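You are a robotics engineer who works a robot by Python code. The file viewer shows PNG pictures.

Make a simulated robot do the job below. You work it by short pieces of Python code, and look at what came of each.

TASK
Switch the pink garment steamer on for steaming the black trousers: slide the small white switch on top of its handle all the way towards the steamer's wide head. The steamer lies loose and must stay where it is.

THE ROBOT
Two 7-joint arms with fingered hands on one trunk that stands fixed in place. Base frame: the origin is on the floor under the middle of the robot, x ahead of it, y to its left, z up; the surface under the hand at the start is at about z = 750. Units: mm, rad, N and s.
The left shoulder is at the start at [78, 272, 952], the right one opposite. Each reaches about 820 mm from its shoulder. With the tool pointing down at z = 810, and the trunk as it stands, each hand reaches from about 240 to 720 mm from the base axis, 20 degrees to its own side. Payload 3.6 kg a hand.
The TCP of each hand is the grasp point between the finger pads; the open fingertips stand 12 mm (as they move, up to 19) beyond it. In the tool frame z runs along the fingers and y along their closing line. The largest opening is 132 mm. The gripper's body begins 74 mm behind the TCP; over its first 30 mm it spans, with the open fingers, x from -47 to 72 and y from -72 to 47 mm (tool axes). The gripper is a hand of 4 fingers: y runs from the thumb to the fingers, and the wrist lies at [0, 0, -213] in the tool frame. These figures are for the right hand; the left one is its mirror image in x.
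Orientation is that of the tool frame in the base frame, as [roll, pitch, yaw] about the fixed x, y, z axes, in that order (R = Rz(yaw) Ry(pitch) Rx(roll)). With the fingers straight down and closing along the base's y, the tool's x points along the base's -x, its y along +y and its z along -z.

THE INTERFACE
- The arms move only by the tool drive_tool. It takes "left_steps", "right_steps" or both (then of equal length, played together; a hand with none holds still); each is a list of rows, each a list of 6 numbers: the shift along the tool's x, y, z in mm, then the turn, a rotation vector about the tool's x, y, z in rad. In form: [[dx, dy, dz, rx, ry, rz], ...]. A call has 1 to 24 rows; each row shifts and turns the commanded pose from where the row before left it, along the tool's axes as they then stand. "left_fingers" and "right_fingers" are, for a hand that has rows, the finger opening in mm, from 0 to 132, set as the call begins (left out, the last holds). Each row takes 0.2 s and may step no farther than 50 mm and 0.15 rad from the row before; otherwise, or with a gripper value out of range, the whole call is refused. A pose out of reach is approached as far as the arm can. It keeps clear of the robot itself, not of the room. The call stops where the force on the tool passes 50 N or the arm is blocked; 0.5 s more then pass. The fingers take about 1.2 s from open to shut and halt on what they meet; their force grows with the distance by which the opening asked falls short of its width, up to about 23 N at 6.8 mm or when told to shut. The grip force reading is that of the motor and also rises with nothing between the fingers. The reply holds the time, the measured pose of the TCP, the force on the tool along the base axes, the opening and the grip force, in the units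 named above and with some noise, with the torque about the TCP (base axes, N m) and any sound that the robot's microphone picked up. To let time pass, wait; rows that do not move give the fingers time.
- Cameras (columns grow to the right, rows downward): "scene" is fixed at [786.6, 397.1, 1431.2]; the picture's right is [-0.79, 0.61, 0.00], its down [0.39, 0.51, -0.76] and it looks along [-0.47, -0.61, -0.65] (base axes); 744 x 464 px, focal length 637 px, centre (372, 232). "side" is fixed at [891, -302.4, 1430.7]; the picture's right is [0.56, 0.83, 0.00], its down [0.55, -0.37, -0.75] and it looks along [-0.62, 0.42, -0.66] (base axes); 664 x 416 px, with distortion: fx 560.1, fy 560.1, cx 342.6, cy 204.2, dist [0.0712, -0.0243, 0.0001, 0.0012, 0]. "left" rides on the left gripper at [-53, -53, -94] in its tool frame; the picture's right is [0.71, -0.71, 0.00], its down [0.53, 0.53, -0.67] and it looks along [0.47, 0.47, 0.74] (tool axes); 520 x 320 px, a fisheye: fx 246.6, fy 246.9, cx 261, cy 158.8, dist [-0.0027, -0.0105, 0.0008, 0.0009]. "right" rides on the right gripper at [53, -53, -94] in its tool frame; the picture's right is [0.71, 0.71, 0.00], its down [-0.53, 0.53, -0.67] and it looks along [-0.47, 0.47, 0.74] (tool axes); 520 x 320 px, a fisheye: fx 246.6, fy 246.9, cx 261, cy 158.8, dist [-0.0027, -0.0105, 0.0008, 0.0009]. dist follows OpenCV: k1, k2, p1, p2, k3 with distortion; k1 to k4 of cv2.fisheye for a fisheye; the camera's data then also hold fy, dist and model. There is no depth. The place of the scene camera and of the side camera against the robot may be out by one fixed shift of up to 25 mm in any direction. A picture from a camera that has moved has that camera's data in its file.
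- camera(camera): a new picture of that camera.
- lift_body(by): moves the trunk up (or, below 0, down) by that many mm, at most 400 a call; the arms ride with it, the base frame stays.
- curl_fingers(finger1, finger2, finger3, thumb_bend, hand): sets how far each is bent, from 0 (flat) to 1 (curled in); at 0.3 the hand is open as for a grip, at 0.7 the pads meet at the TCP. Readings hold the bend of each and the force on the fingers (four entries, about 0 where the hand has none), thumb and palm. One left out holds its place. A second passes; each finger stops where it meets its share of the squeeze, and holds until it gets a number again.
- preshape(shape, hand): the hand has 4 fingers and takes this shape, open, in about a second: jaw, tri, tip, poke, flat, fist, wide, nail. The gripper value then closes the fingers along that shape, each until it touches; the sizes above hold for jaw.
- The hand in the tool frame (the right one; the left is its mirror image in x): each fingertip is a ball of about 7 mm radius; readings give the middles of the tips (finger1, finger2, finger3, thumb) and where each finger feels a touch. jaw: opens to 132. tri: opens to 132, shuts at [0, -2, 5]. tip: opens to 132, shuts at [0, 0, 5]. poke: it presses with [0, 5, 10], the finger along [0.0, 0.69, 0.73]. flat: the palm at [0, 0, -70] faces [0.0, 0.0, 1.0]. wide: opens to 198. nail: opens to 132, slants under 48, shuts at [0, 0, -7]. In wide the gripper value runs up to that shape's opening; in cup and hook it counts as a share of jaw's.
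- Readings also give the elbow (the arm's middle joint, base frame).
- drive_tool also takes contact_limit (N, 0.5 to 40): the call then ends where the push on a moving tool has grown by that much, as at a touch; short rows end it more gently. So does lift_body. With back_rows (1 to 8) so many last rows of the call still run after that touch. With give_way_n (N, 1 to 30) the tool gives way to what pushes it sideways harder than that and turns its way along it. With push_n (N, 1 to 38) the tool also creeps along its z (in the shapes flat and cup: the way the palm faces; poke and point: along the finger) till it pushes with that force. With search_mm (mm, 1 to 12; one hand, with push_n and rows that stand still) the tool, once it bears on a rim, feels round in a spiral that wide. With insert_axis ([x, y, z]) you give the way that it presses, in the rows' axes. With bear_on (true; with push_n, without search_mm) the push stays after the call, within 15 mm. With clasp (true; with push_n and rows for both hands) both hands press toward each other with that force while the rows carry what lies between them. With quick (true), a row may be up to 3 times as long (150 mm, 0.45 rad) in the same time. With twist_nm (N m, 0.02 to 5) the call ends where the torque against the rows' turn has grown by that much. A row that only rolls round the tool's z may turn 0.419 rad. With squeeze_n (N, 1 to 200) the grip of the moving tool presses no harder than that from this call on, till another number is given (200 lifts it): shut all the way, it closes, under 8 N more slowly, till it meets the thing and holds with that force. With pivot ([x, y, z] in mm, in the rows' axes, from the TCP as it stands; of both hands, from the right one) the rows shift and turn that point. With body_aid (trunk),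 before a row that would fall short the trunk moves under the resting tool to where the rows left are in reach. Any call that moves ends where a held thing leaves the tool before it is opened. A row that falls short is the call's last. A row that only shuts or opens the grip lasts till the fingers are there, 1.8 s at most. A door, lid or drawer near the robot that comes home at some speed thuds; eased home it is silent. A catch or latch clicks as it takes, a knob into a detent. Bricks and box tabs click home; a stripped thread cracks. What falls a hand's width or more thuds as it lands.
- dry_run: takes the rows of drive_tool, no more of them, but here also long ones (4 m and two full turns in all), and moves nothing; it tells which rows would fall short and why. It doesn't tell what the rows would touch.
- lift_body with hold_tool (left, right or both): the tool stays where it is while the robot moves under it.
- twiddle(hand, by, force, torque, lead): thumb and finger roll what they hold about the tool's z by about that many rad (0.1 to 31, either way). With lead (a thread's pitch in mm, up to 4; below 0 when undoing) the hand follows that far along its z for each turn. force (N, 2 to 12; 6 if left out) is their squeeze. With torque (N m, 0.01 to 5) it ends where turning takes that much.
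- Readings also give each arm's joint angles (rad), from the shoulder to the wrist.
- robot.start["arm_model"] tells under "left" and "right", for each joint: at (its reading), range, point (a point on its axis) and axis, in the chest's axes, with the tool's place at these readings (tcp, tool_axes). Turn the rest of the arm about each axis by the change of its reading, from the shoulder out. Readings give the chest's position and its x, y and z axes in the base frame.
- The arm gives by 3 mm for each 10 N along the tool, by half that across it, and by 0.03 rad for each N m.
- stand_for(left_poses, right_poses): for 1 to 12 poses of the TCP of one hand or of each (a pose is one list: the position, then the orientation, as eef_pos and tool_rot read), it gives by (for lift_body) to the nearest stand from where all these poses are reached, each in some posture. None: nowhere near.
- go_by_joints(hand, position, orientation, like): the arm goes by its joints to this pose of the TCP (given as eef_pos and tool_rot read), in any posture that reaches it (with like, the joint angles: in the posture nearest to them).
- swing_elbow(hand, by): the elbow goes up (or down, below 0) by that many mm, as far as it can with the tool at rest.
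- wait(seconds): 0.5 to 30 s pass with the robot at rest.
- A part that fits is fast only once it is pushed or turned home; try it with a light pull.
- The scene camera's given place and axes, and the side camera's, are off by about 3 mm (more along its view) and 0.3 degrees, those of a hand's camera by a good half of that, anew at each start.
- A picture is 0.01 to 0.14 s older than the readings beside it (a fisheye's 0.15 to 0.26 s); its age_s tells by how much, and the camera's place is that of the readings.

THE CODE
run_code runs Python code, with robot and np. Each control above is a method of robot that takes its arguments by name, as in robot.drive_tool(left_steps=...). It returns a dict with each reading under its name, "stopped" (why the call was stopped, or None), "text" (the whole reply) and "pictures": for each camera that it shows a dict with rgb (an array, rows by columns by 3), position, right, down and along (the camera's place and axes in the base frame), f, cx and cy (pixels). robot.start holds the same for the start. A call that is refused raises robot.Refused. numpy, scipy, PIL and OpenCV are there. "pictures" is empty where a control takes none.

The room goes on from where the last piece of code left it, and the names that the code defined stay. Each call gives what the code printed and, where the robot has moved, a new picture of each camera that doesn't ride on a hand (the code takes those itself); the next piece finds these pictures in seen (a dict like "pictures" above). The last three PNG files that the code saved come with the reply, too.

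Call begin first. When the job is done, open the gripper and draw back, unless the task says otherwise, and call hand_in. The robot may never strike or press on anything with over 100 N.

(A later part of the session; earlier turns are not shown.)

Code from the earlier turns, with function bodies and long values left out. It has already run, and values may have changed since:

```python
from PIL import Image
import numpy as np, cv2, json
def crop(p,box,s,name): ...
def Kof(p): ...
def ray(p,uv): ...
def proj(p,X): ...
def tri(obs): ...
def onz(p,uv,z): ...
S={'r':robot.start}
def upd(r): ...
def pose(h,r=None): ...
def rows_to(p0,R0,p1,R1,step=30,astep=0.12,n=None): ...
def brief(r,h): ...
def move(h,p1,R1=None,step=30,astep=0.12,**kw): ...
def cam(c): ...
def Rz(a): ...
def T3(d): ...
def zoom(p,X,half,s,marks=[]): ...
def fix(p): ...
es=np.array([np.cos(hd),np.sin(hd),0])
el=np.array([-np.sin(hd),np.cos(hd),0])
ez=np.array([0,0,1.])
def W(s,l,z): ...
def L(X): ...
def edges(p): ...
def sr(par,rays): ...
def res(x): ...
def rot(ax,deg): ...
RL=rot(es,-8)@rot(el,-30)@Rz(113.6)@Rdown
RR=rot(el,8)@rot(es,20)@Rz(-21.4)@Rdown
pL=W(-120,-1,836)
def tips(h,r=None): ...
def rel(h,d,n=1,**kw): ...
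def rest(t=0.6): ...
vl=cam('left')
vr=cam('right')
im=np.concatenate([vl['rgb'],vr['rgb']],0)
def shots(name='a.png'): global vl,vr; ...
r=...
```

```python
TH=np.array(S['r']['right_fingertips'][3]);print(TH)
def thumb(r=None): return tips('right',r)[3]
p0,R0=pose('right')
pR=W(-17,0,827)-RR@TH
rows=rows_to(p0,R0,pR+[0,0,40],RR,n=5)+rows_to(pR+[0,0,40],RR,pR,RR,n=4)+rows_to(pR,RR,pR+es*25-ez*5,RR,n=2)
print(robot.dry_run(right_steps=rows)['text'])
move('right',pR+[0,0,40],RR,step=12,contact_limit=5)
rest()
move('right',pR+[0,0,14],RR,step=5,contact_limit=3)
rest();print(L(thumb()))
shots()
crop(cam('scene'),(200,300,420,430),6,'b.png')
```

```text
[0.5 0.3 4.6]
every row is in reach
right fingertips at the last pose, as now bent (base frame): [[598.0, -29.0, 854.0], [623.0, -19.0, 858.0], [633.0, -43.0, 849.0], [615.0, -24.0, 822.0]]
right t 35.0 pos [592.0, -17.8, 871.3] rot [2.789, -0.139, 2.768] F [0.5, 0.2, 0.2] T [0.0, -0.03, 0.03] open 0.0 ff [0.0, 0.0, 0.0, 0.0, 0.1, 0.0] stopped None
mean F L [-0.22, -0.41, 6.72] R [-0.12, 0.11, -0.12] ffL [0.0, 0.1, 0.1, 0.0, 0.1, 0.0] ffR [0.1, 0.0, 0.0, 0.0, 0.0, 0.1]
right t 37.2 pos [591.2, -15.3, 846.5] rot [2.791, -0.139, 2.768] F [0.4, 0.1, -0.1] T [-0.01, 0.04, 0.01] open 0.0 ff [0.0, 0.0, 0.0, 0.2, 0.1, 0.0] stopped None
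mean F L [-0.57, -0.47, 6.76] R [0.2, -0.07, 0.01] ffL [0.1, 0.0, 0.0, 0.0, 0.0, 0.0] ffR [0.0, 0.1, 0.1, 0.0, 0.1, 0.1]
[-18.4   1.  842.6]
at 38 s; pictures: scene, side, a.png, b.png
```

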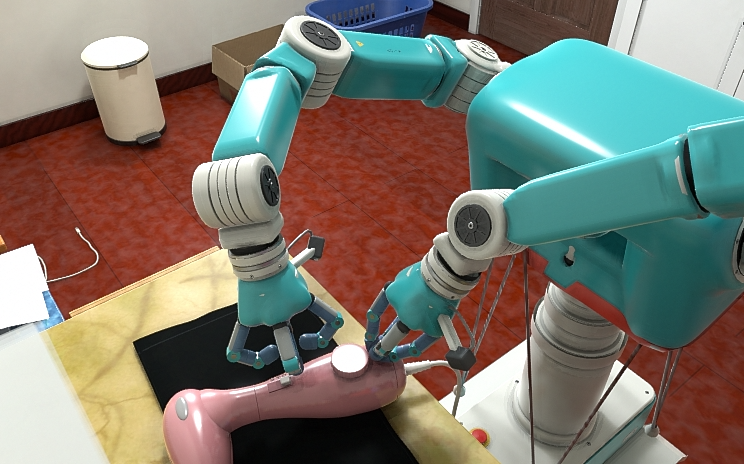

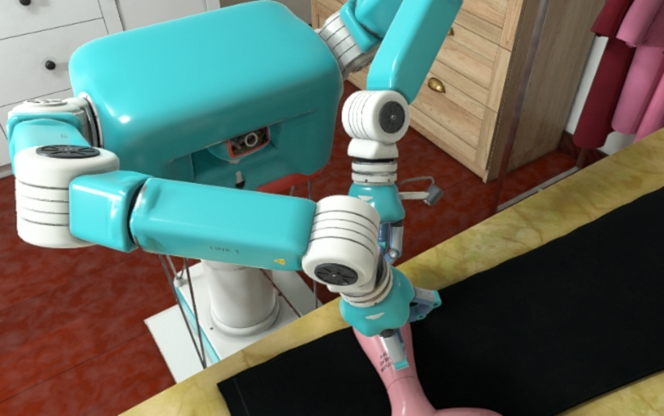

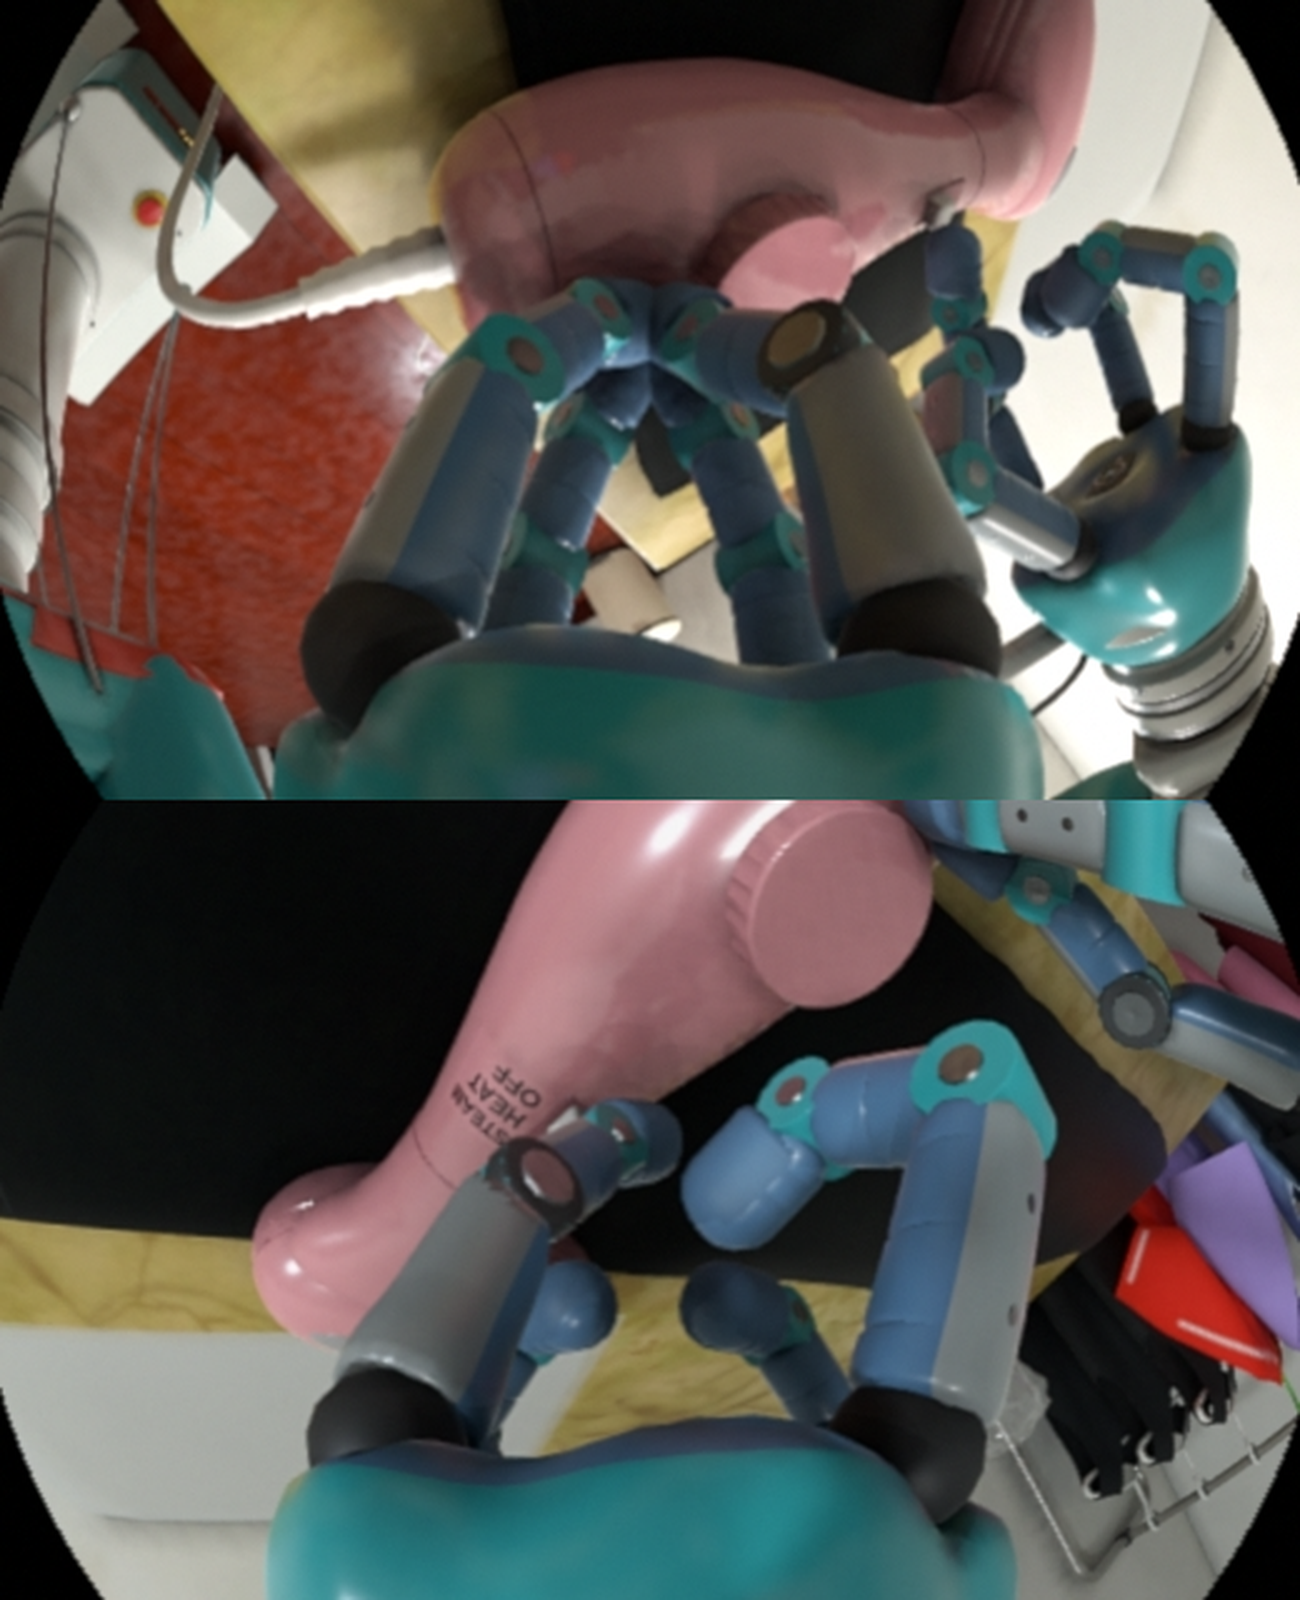

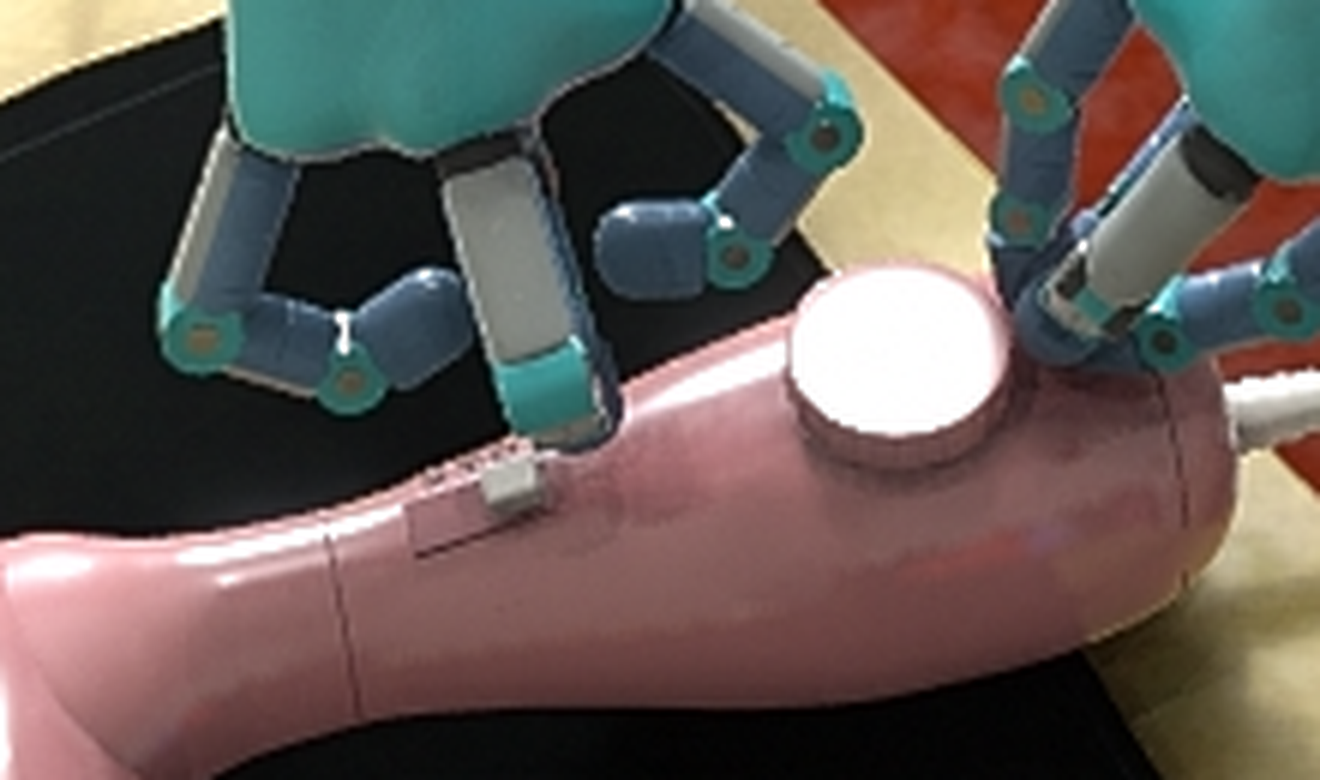

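```python
rel('left',-ez*2.6,3); rest()
rel('right',-ez*7+es*1.0-el*0.5,3,contact_limit=2);rest();print(L(thumb()))
rel('right',-ez*12,20,contact_limit=1.5);rest();print(L(thumb()),S['r']['right_fingertips'])
shots()
crop(cam('scene'),(200,300,420,430),6,'b.png')
```

```text
left t 38.7 pos [497.5, 20.4, 840.7] rot [-2.858, -0.466, -1.189] F [-1.2, 0.3, 9.6] T [-0.07, 0.0, -0.02] open 0.2 ff [0.0, 0.0, 0.1, 0.0, 0.0, 0.0] stopped None
mean F L [-2.4, 0.33, 11.44] R [0.04, -0.09, -0.12] ffL [0.0, 0.0, 0.0, 0.0, 0.1, 0.0] ffR [0.1, 0.0, 0.1, 0.0, 0.0, 0.0]
right t 40.6 pos [591.2, -14.8, 839.4] rot [2.791, -0.139, 2.768] F [1.0, 0.4, -0.2] T [0.0, -0.01, -0.01] open 0.0 ff [0.0, 0.1, 0.0, 0.0, 0.0, 0.1] stopped None
mean F L [-2.27, 0.39, 11.46] R [-0.21, 0.13, 0.04] ffL [0.1, 0.0, 0.0, 0.1, 0.1, 0.0] ffR [0.1, 0.1, 0.1, 0.0, 0.1, 0.1]
[-18.4   1.4 835.3]
right t 44.6 pos [593.0, -15.1, 831.1] rot [2.789, -0.139, 2.768] F [0.7, 0.2, 1.8] T [0.02, 0.0, 0.02] open 0.0 ff [0.0, 0.1, 0.2, 0.0, 1.8, 0.0] stopped stopped in row 14 (right hand): the force on the tool changed by as much as was asked; the commanded pose now lies on the row's line, as far along as the tool got
mean F L [-1.5, -0.22, 2.46] R [0.87, 1.31, 1.9] ffL [0.0, 0.0, 0.0, 0.0, 0.0, 0.1] ffR [0.1, 0.0, 0.1, 0.0, 2.6, 0.1]
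[-15.9   2.4 827.2] [[19.3, 0.3, -26.9], [0.0, 19.4, -27.1], [-19.1, -0.5, -26.7], [-0.2, 0.8, 4.6]]
at 45 s; pictures: scene, side, a.png, b.png
```

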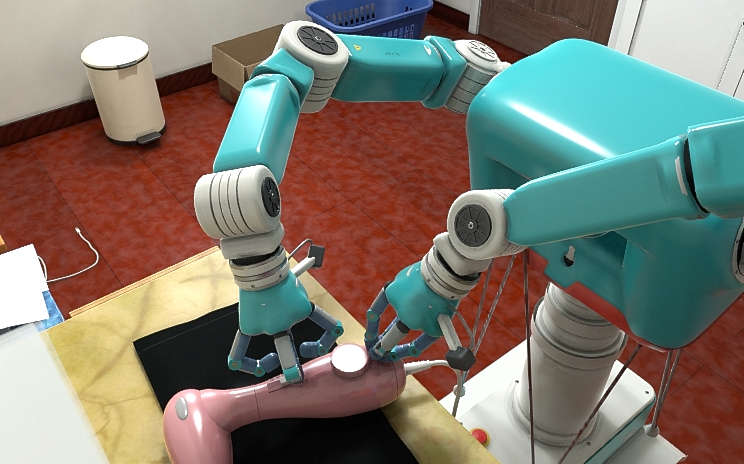

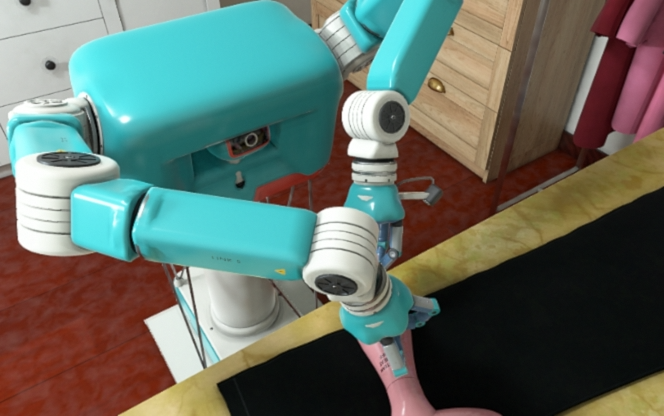

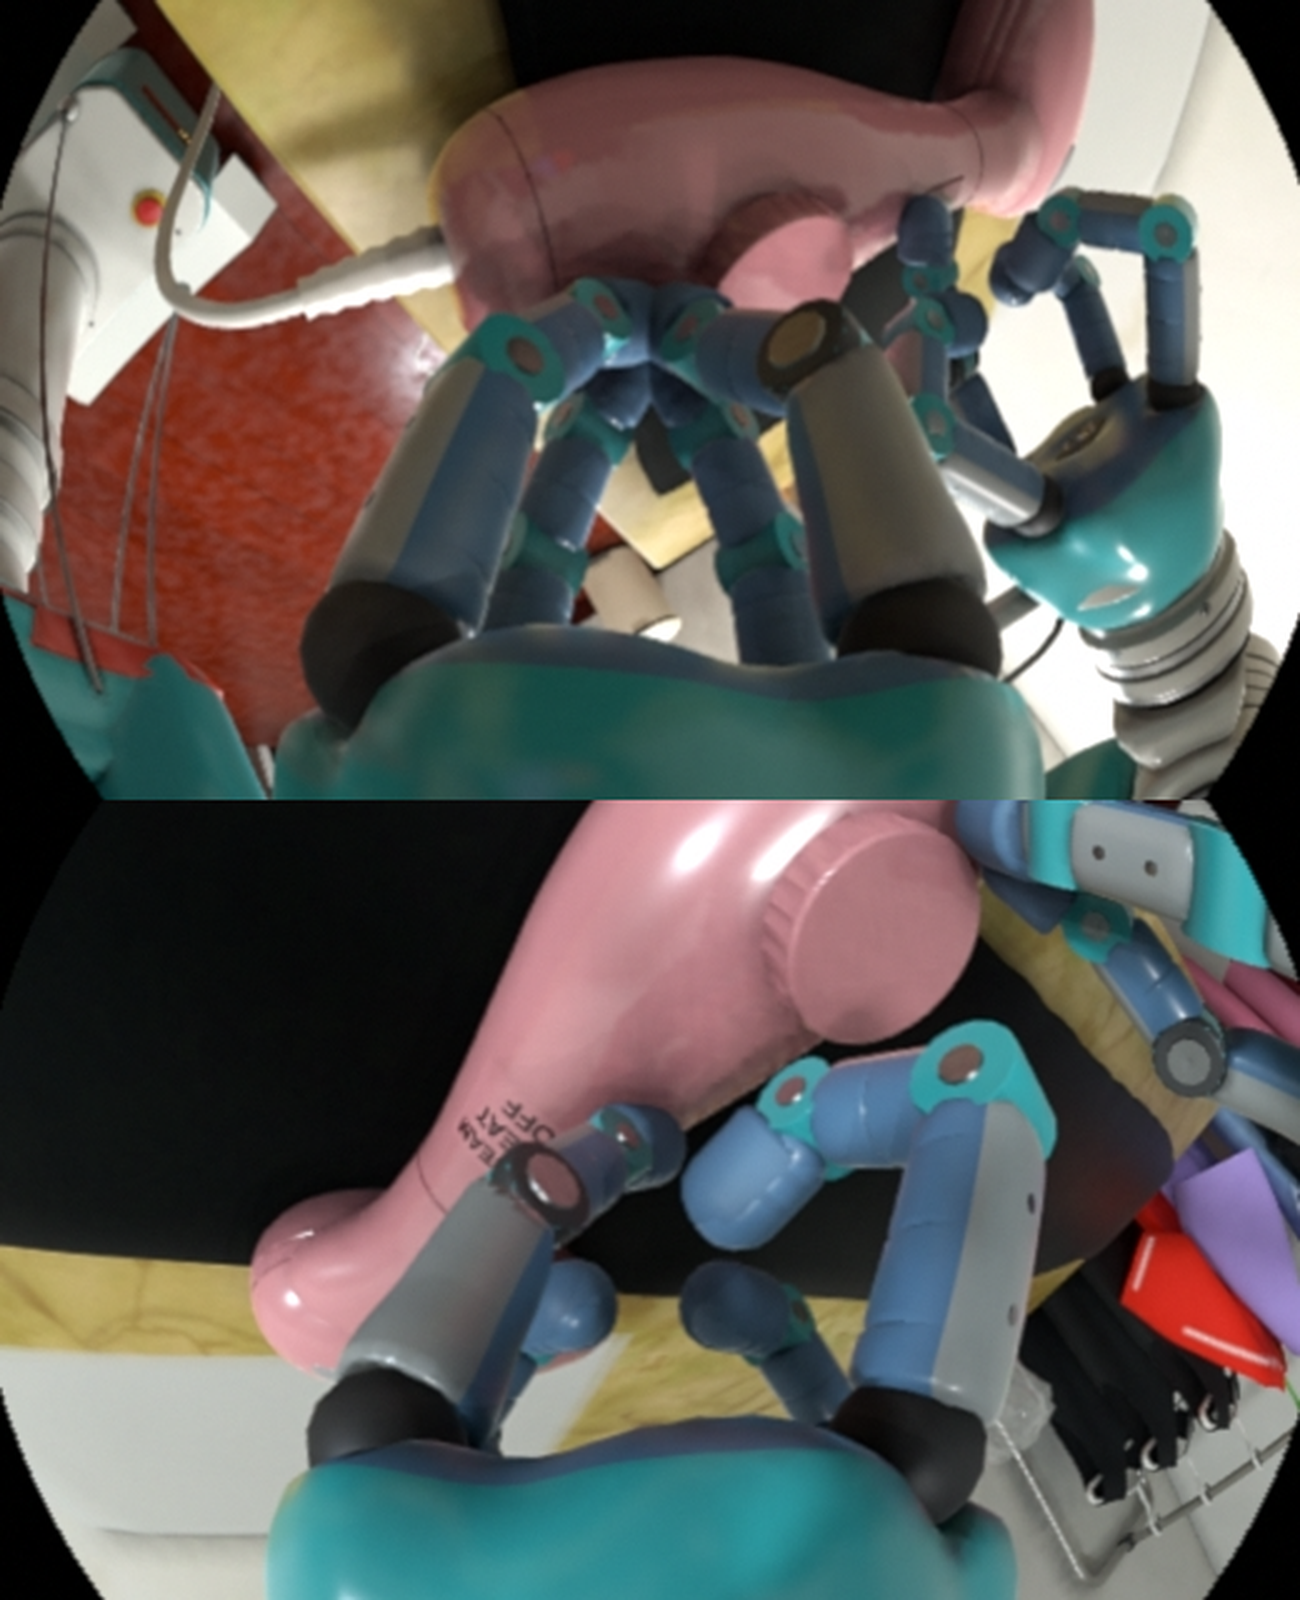

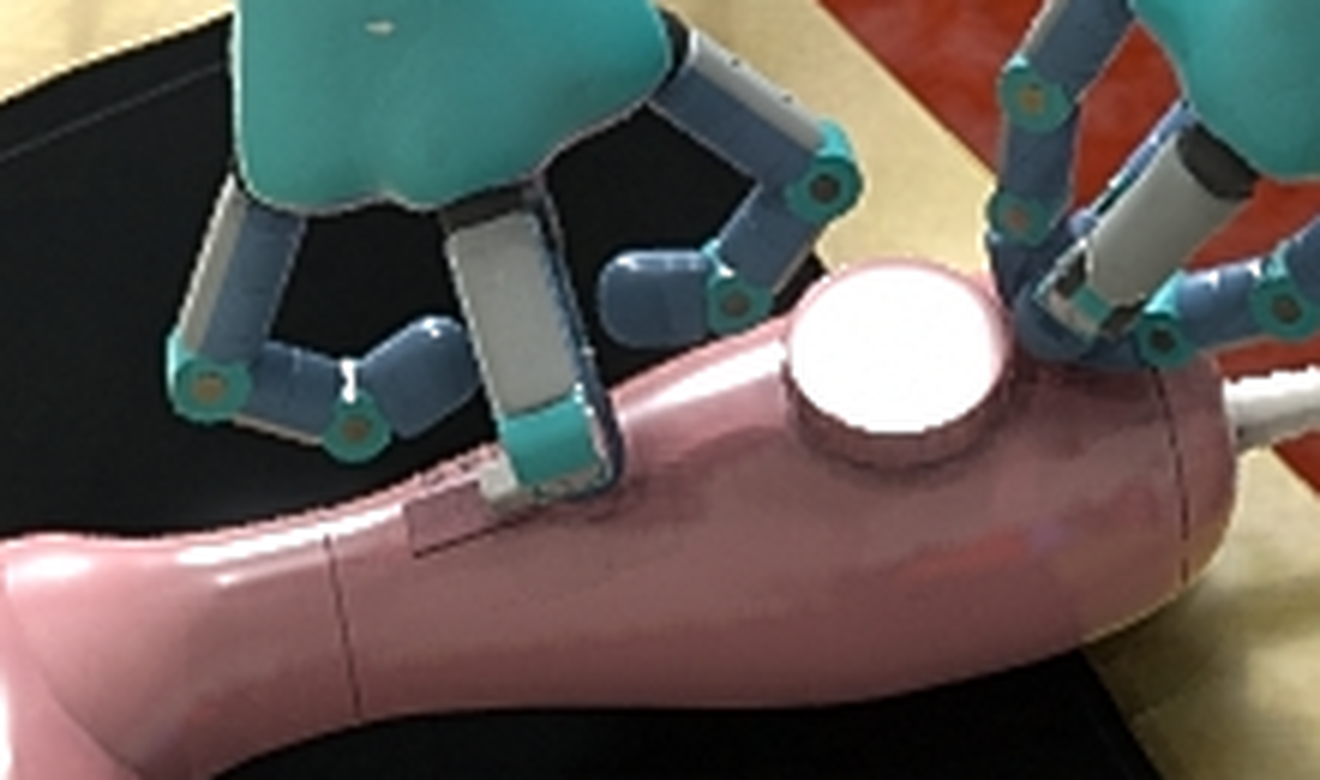

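```python
rel('right',ez*1.2-el*1.5,2);rest();print(L(thumb()))
p,R=pose('left')
ax=R.T@(-ez)
try:
    r=upd(robot.drive_tool(left_steps=[[0]*6]*10,push_n=15,bear_on=True,insert_axis=list(map(float,ax))))
    brief(r,'left');print(r['text'][-600:])
except robot.Refused as e: print('refused',e)
rest();print([L(t) for t in tips('left')],L(thumb()))
crop(cam('scene'),(200,300,420,430),6,'b.png')
```

```text
right t 45.8 pos [593.0, -15.3, 831.6] rot [2.789, -0.139, 2.768] F [1.3, 1.5, 2.3] T [0.03, 0.01, 0.01] open 0.0 ff [0.0, 0.1, 0.0, 0.0, 3.1, 0.0] stopped None
mean F L [-1.66, -0.93, 2.02] R [1.15, 1.06, 3.01] ffL [0.0, 0.0, 0.0, 0.1, 0.0, 0.0] ffR [0.1, 0.0, 0.0, 0.0, 3.3, 0.1]
[-17.4   0.3 825.9]
left t 48.6 pos [495.9, 19.2, 839.0] rot [-2.854, -0.474, -1.191] F [-3.2, 1.3, 15.1] T [-0.04, 0.05, 0.02] open 0.2 ff [0.0, 0.0, 0.1, 0.0, 0.0, 0.0] stopped None
sp_force: 0.1
right_shape: poke
right_bend: [0.77, 0.76, 0.77, 0.91]
right_finger forces: [0.0, 0.0, 0.0, 0.1, 3.0, 0.0]
right_fingertips: [[19.3, 0.3, -26.9], [0.0, 19.4, -27.1], [-19.1, -0.5, -26.7], [0.1, -0.5, 5.1]]
right_touch: [-, -, -, [1.5, -4.1, 11.0]]
right_joint angles: [2.063, 0.599, -1.655, 1.072, 2.281, -1.216, -0.384]
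right_elbow: [379.5, -293.2, 1040.6]
left joints allow a turn about the tool's z of: [5.061, -1.92]
trunk travel left (down, up): [-196.0, 480.0]
chest position: [39.9, -0.2, 919.0]
chest axes: [[0.9814, 0.0, -0.1922], [0.0, 1.0, -0.0001], [0.1922, 0.0001, 0.9814]]
mean F L [-2.6, 0.94, 14.86] R [0.95, 0.62, 2.34] ffL [0.1, 0.1, 0.0, 0.0, 0.1, 0.1] ffR [0.0, 0.0, 0.0, 0.0, 2.9, 0.1]
[array([-117.8,   -1.1,  830.9]), array([-118.1,   -7.1,  832.6]), array([-112.4,   -7.2,  836.1]), array([-112.6,   -0.4,  836. ])] [-18.7  -0.8 828.5]
at 49 s; pictures: scene, side, b.png
```

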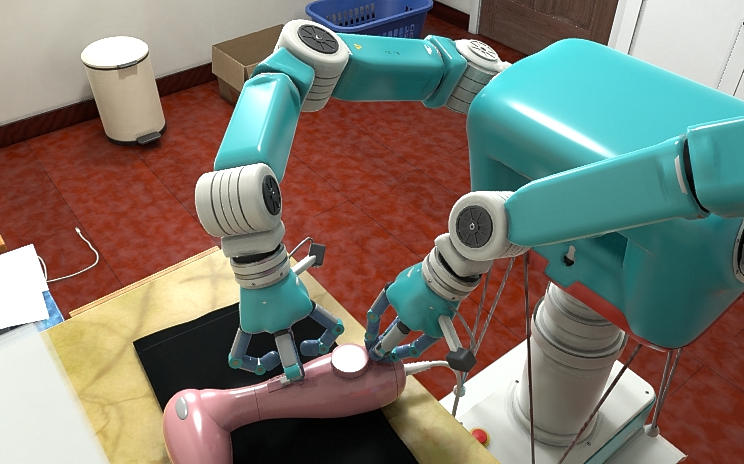

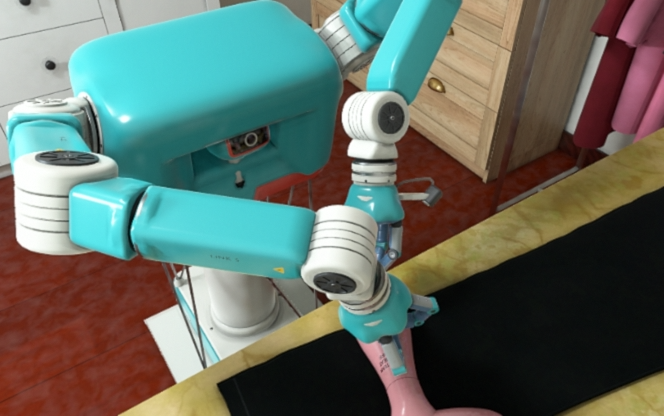

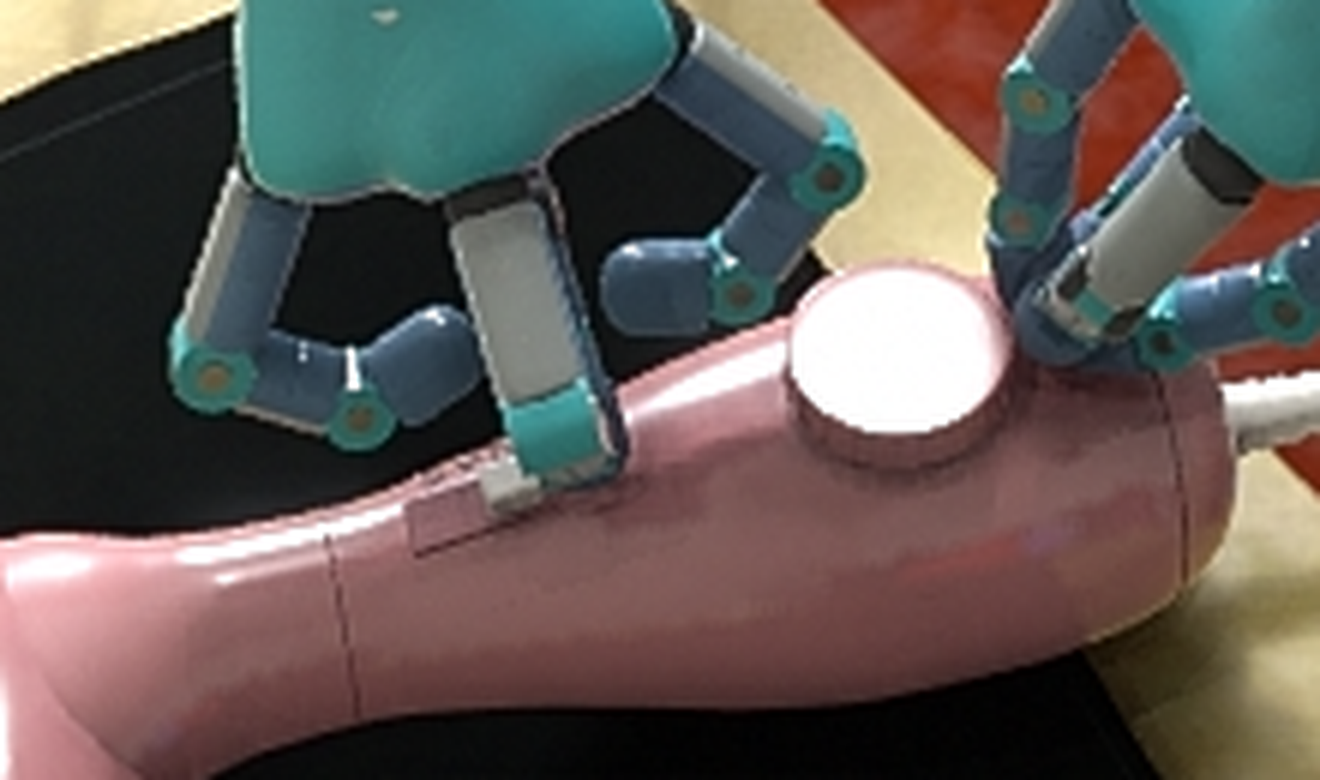

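```python
def loc(F): F=np.array(F);return np.array([F@es,F@el,F[2]])
def stepR(ds,dz=None,dl=0,n=2):
    if dz is None: dz=-0.2*ds
    p,R=pose('right');d=es*ds+el*dl+ez*dz
    rows=[list(map(float,R.T@d/n))+[0,0,0]]*n+[[0]*6]*3
    r=upd(robot.drive_tool(right_steps=rows))
    extra=[l for l in r['text'].split('\n') if 'sound' in l.lower() or 'click' in l.lower() or 'hear' in l.lower()]
    print('tip',L(thumb()),'FR',loc(r.get('right_mean force',r['right_contact_force'])),'FL',loc(r.get('left_mean force',r['left_contact_force'])),'Lpos',L(r['left_eef_pos']),'touch',r.get('right_touch'),r['right_fingertips'][3],r['stopped'],extra)
    return r
stepR(1.5,0.6)
for i in range(6):
    r=stepR(1.5)
    if loc(r['right_mean force'])[0]<-3.5:break
shots()
crop(cam('scene'),(200,300,420,430),6,'b.png')
```

```text
tip [-16.2  -2.4 827.9] FR [-0.   0.6  2. ] FL [-2.7 -0.7 15.4] Lpos [-118.3   -3.7  839.4] touch [None, None, None, [0.9, -2.9, 10.8]] [0.5, -1.2, 5.7] None []
tip [-13.6  -0.3 828.6] FR [-0.5  0.4  1.7] FL [-2.6 -0.8 15.5] Lpos [-118.3   -3.7  839.5] touch [None, None, None, [0.9, -2.0, 10.6]] [0.2, 0.5, 4.7] None []
tip [-13.7  -0.1 829.4] FR [-1.   0.3  2.2] FL [-2.  -0.7 15.4] Lpos [-118.6   -2.2  840. ] touch [None, None, None, [-0.8, -1.3, 9.6]] [0.2, 0.5, 4.7] None []
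tip [-11.   -0.  827.5] FR [-0.7 -0.   1. ] FL [-2.6 -0.5 15.9] Lpos [-118.6   -2.1  840. ] touch [None, None, None, [-0.8, -1.7, 10.0]] [0.0, -0.3, 5.8] None []
tip [ -7.3  -0.7 827.3] FR [-0.   0.1  0.6] FL [-2.5 -0.2 16.2] Lpos [-118.7   -2.3  840.1] touch None [-0.5, 0.1, 4.7] None ['heard: click']
tip [ -6.7  -1.  827. ] FR [ 0.1 -0.1  0.4] FL [-2.9 -0.3 15.6] Lpos [-118.6   -2.1  840.1] touch [None, None, None, [-3.0, -1.6, 9.7]] [-0.5, 0.1, 4.7] None []
tip [ -4.3  -1.2 827.4] FR [-2.2 -0.2  0.2] FL [-2.3 -0.2 16. ] Lpos [-118.5   -2.1  840.2] touch [None, None, None, [-5.2, -0.1, 6.3]] [-0.5, 0.1, 4.7] None []
at 58 s; pictures: scene, side, a.png, b.png
```

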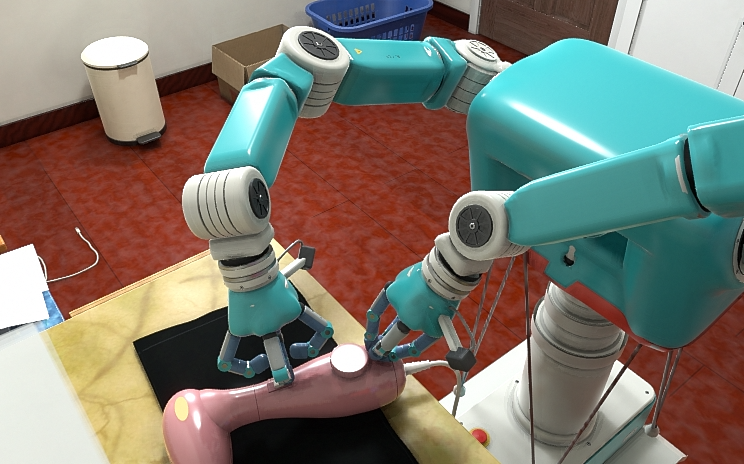

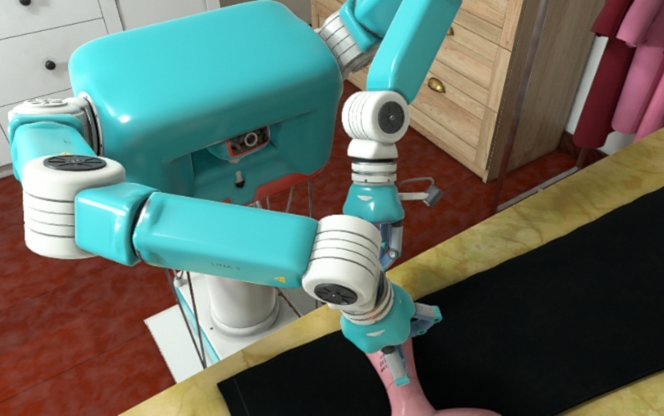

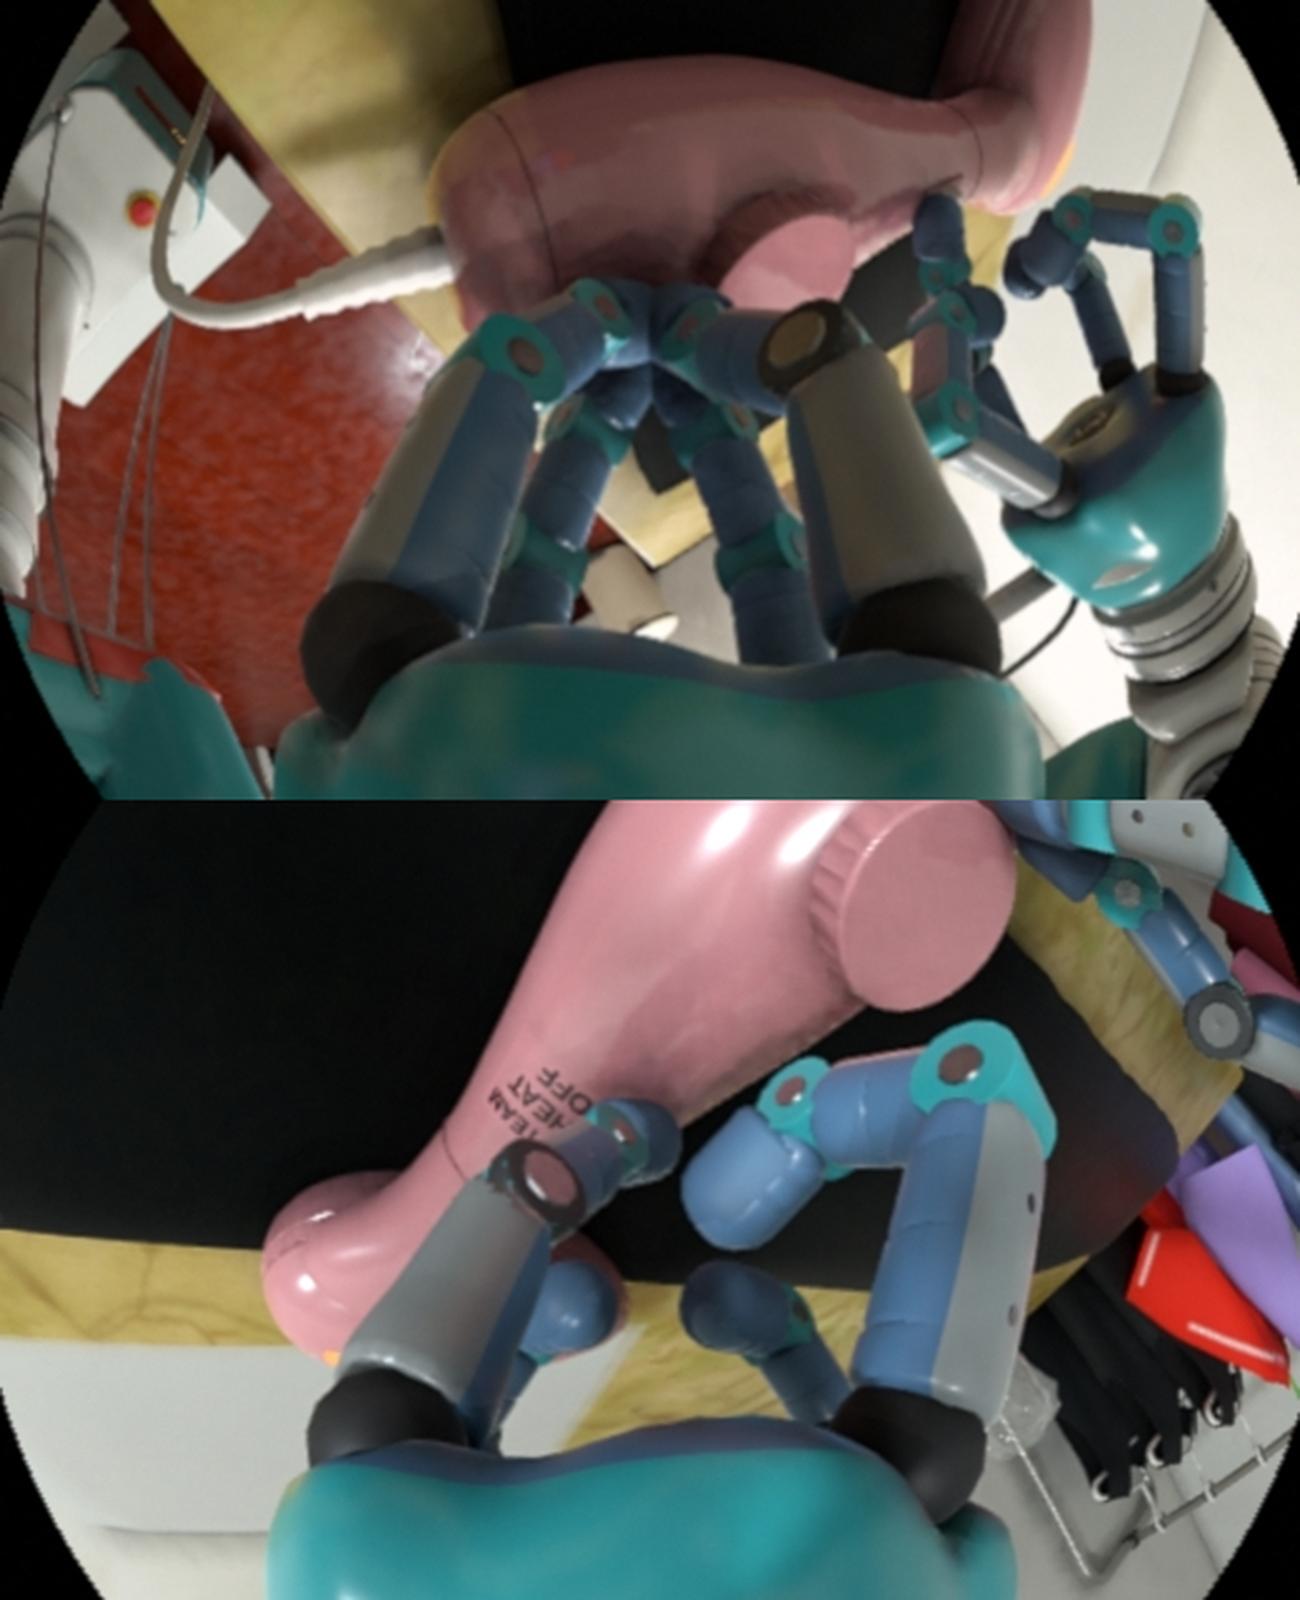

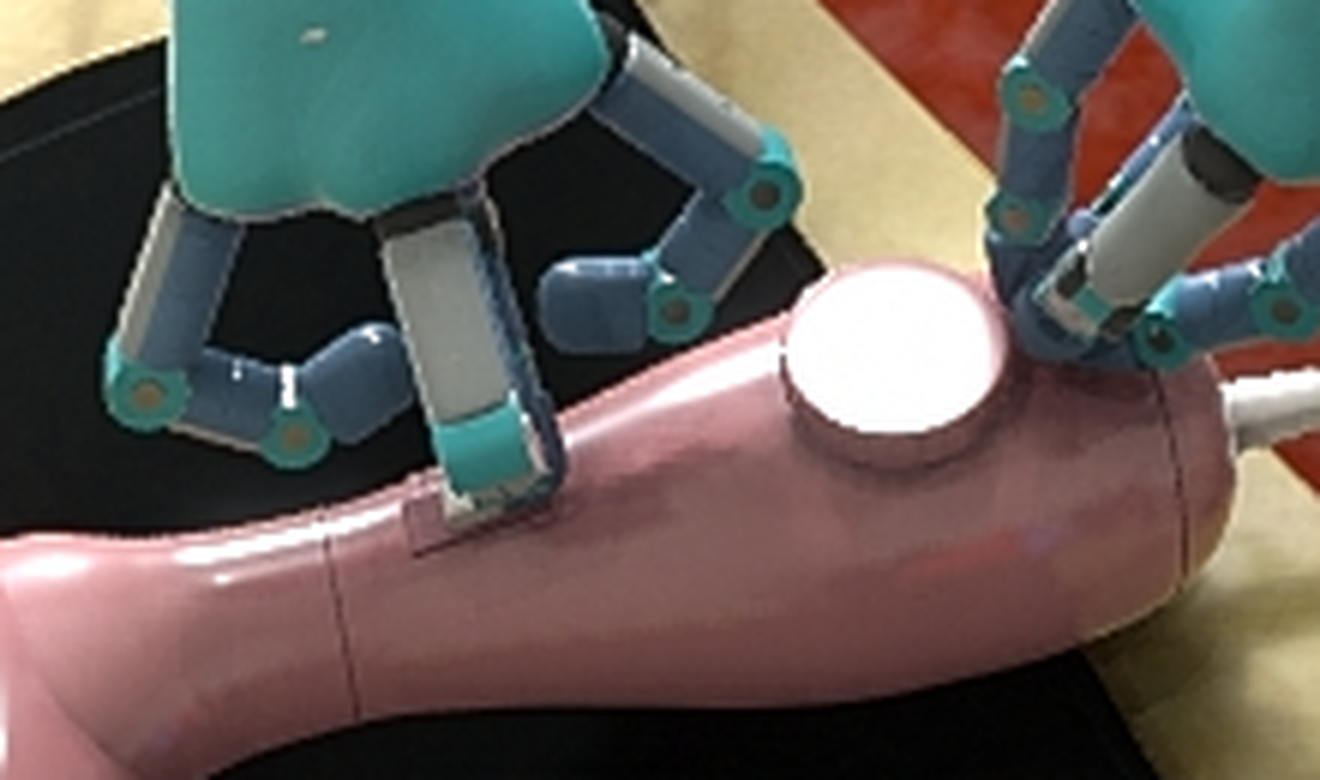

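```python
for i in range(9):
    r=stepR(1.2,-0.35)
    if loc(r['right_mean force'])[0]<-5.5 or r['stopped']:break
shots()
crop(cam('scene'),(150,300,420,440),5,'b.png')
```

```text
tip [ -3.5  -0.4 826. ] FR [-0.5  0.4  0.4] FL [-2.3 -0.1 15.8] Lpos [-118.6   -2.2  840.1] touch [None, None, None, [-3.6, -1.2, 7.8]] [-0.5, 0.1, 4.7] None []
tip [ -3.1  -0.8 826.7] FR [-0.4 -0.2  0.6] FL [-2.7 -0.2 16. ] Lpos [-118.6   -2.1  840.1] touch [None, None, None, [-5.2, -1.2, 6.7]] [-0.5, 0.1, 4.7] None []
tip [ -0.8  -0.8 825.6] FR [-0.2  0.3  0.7] FL [-2.8 -0.8 16.1] Lpos [-118.7   -2.2  840.1] touch [None, None, None, [-0.4, -3.1, 10.6]] [-0.5, 0.1, 4.7] None ['heard: click']
tip [  0.5  -0.4 825.2] FR [ 0.1 -0.4  1.3] FL [-3.  -0.5 15.6] Lpos [-118.7   -2.2  840. ] touch [None, None, None, [0.3, -2.3, 10.2]] [-0.1, 0.1, 5.4] None []
tip [  1.3   0.7 823.5] FR [-0.9  0.4  1.7] FL [-2.1 -0.6 15.5] Lpos [-118.6   -2.2  840. ] touch [None, None, None, [-1.6, -2.4, 8.8]] [-0.4, 0.4, 4.8] None []
tip [  2.6   1.8 825.2] FR [-2.5  0.3  2.6] FL [-1.4 -0.9 15.7] Lpos [-118.5   -2.2  840.1] touch [None, None, None, [-1.9, -0.6, 7.7]] [-0.2, 1.1, 4.8] None []
tip [  1.1   0.1 824.6] FR [-4.5  0.1  2.4] FL [-0.8 -0.9 14.8] Lpos [-118.3   -2.2  839.8] touch [None, None, None, [-2.5, -0.9, 7.4]] [0.1, -0.2, 4.8] None []
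tip [  1.3   0.7 824.6] FR [-4.6 -0.4  3.3] FL [-0.4 -0.8 14.7] Lpos [-118.3   -2.1  839.8] touch [None, None, None, [-2.5, -0.6, 6.4]] [0.1, -0.2, 4.8] None []
tip [  1.4   0.3 824.5] FR [-5.7  0.1  3.1] FL [-0.3 -0.9 14.3] Lpos [-118.1   -2.3  839.9] touch [None, None, None, [-3.4, -0.6, 7.3]] [0.1, -0.2, 4.8] None []
at 68 s; pictures: scene, side, a.png, b.png
```

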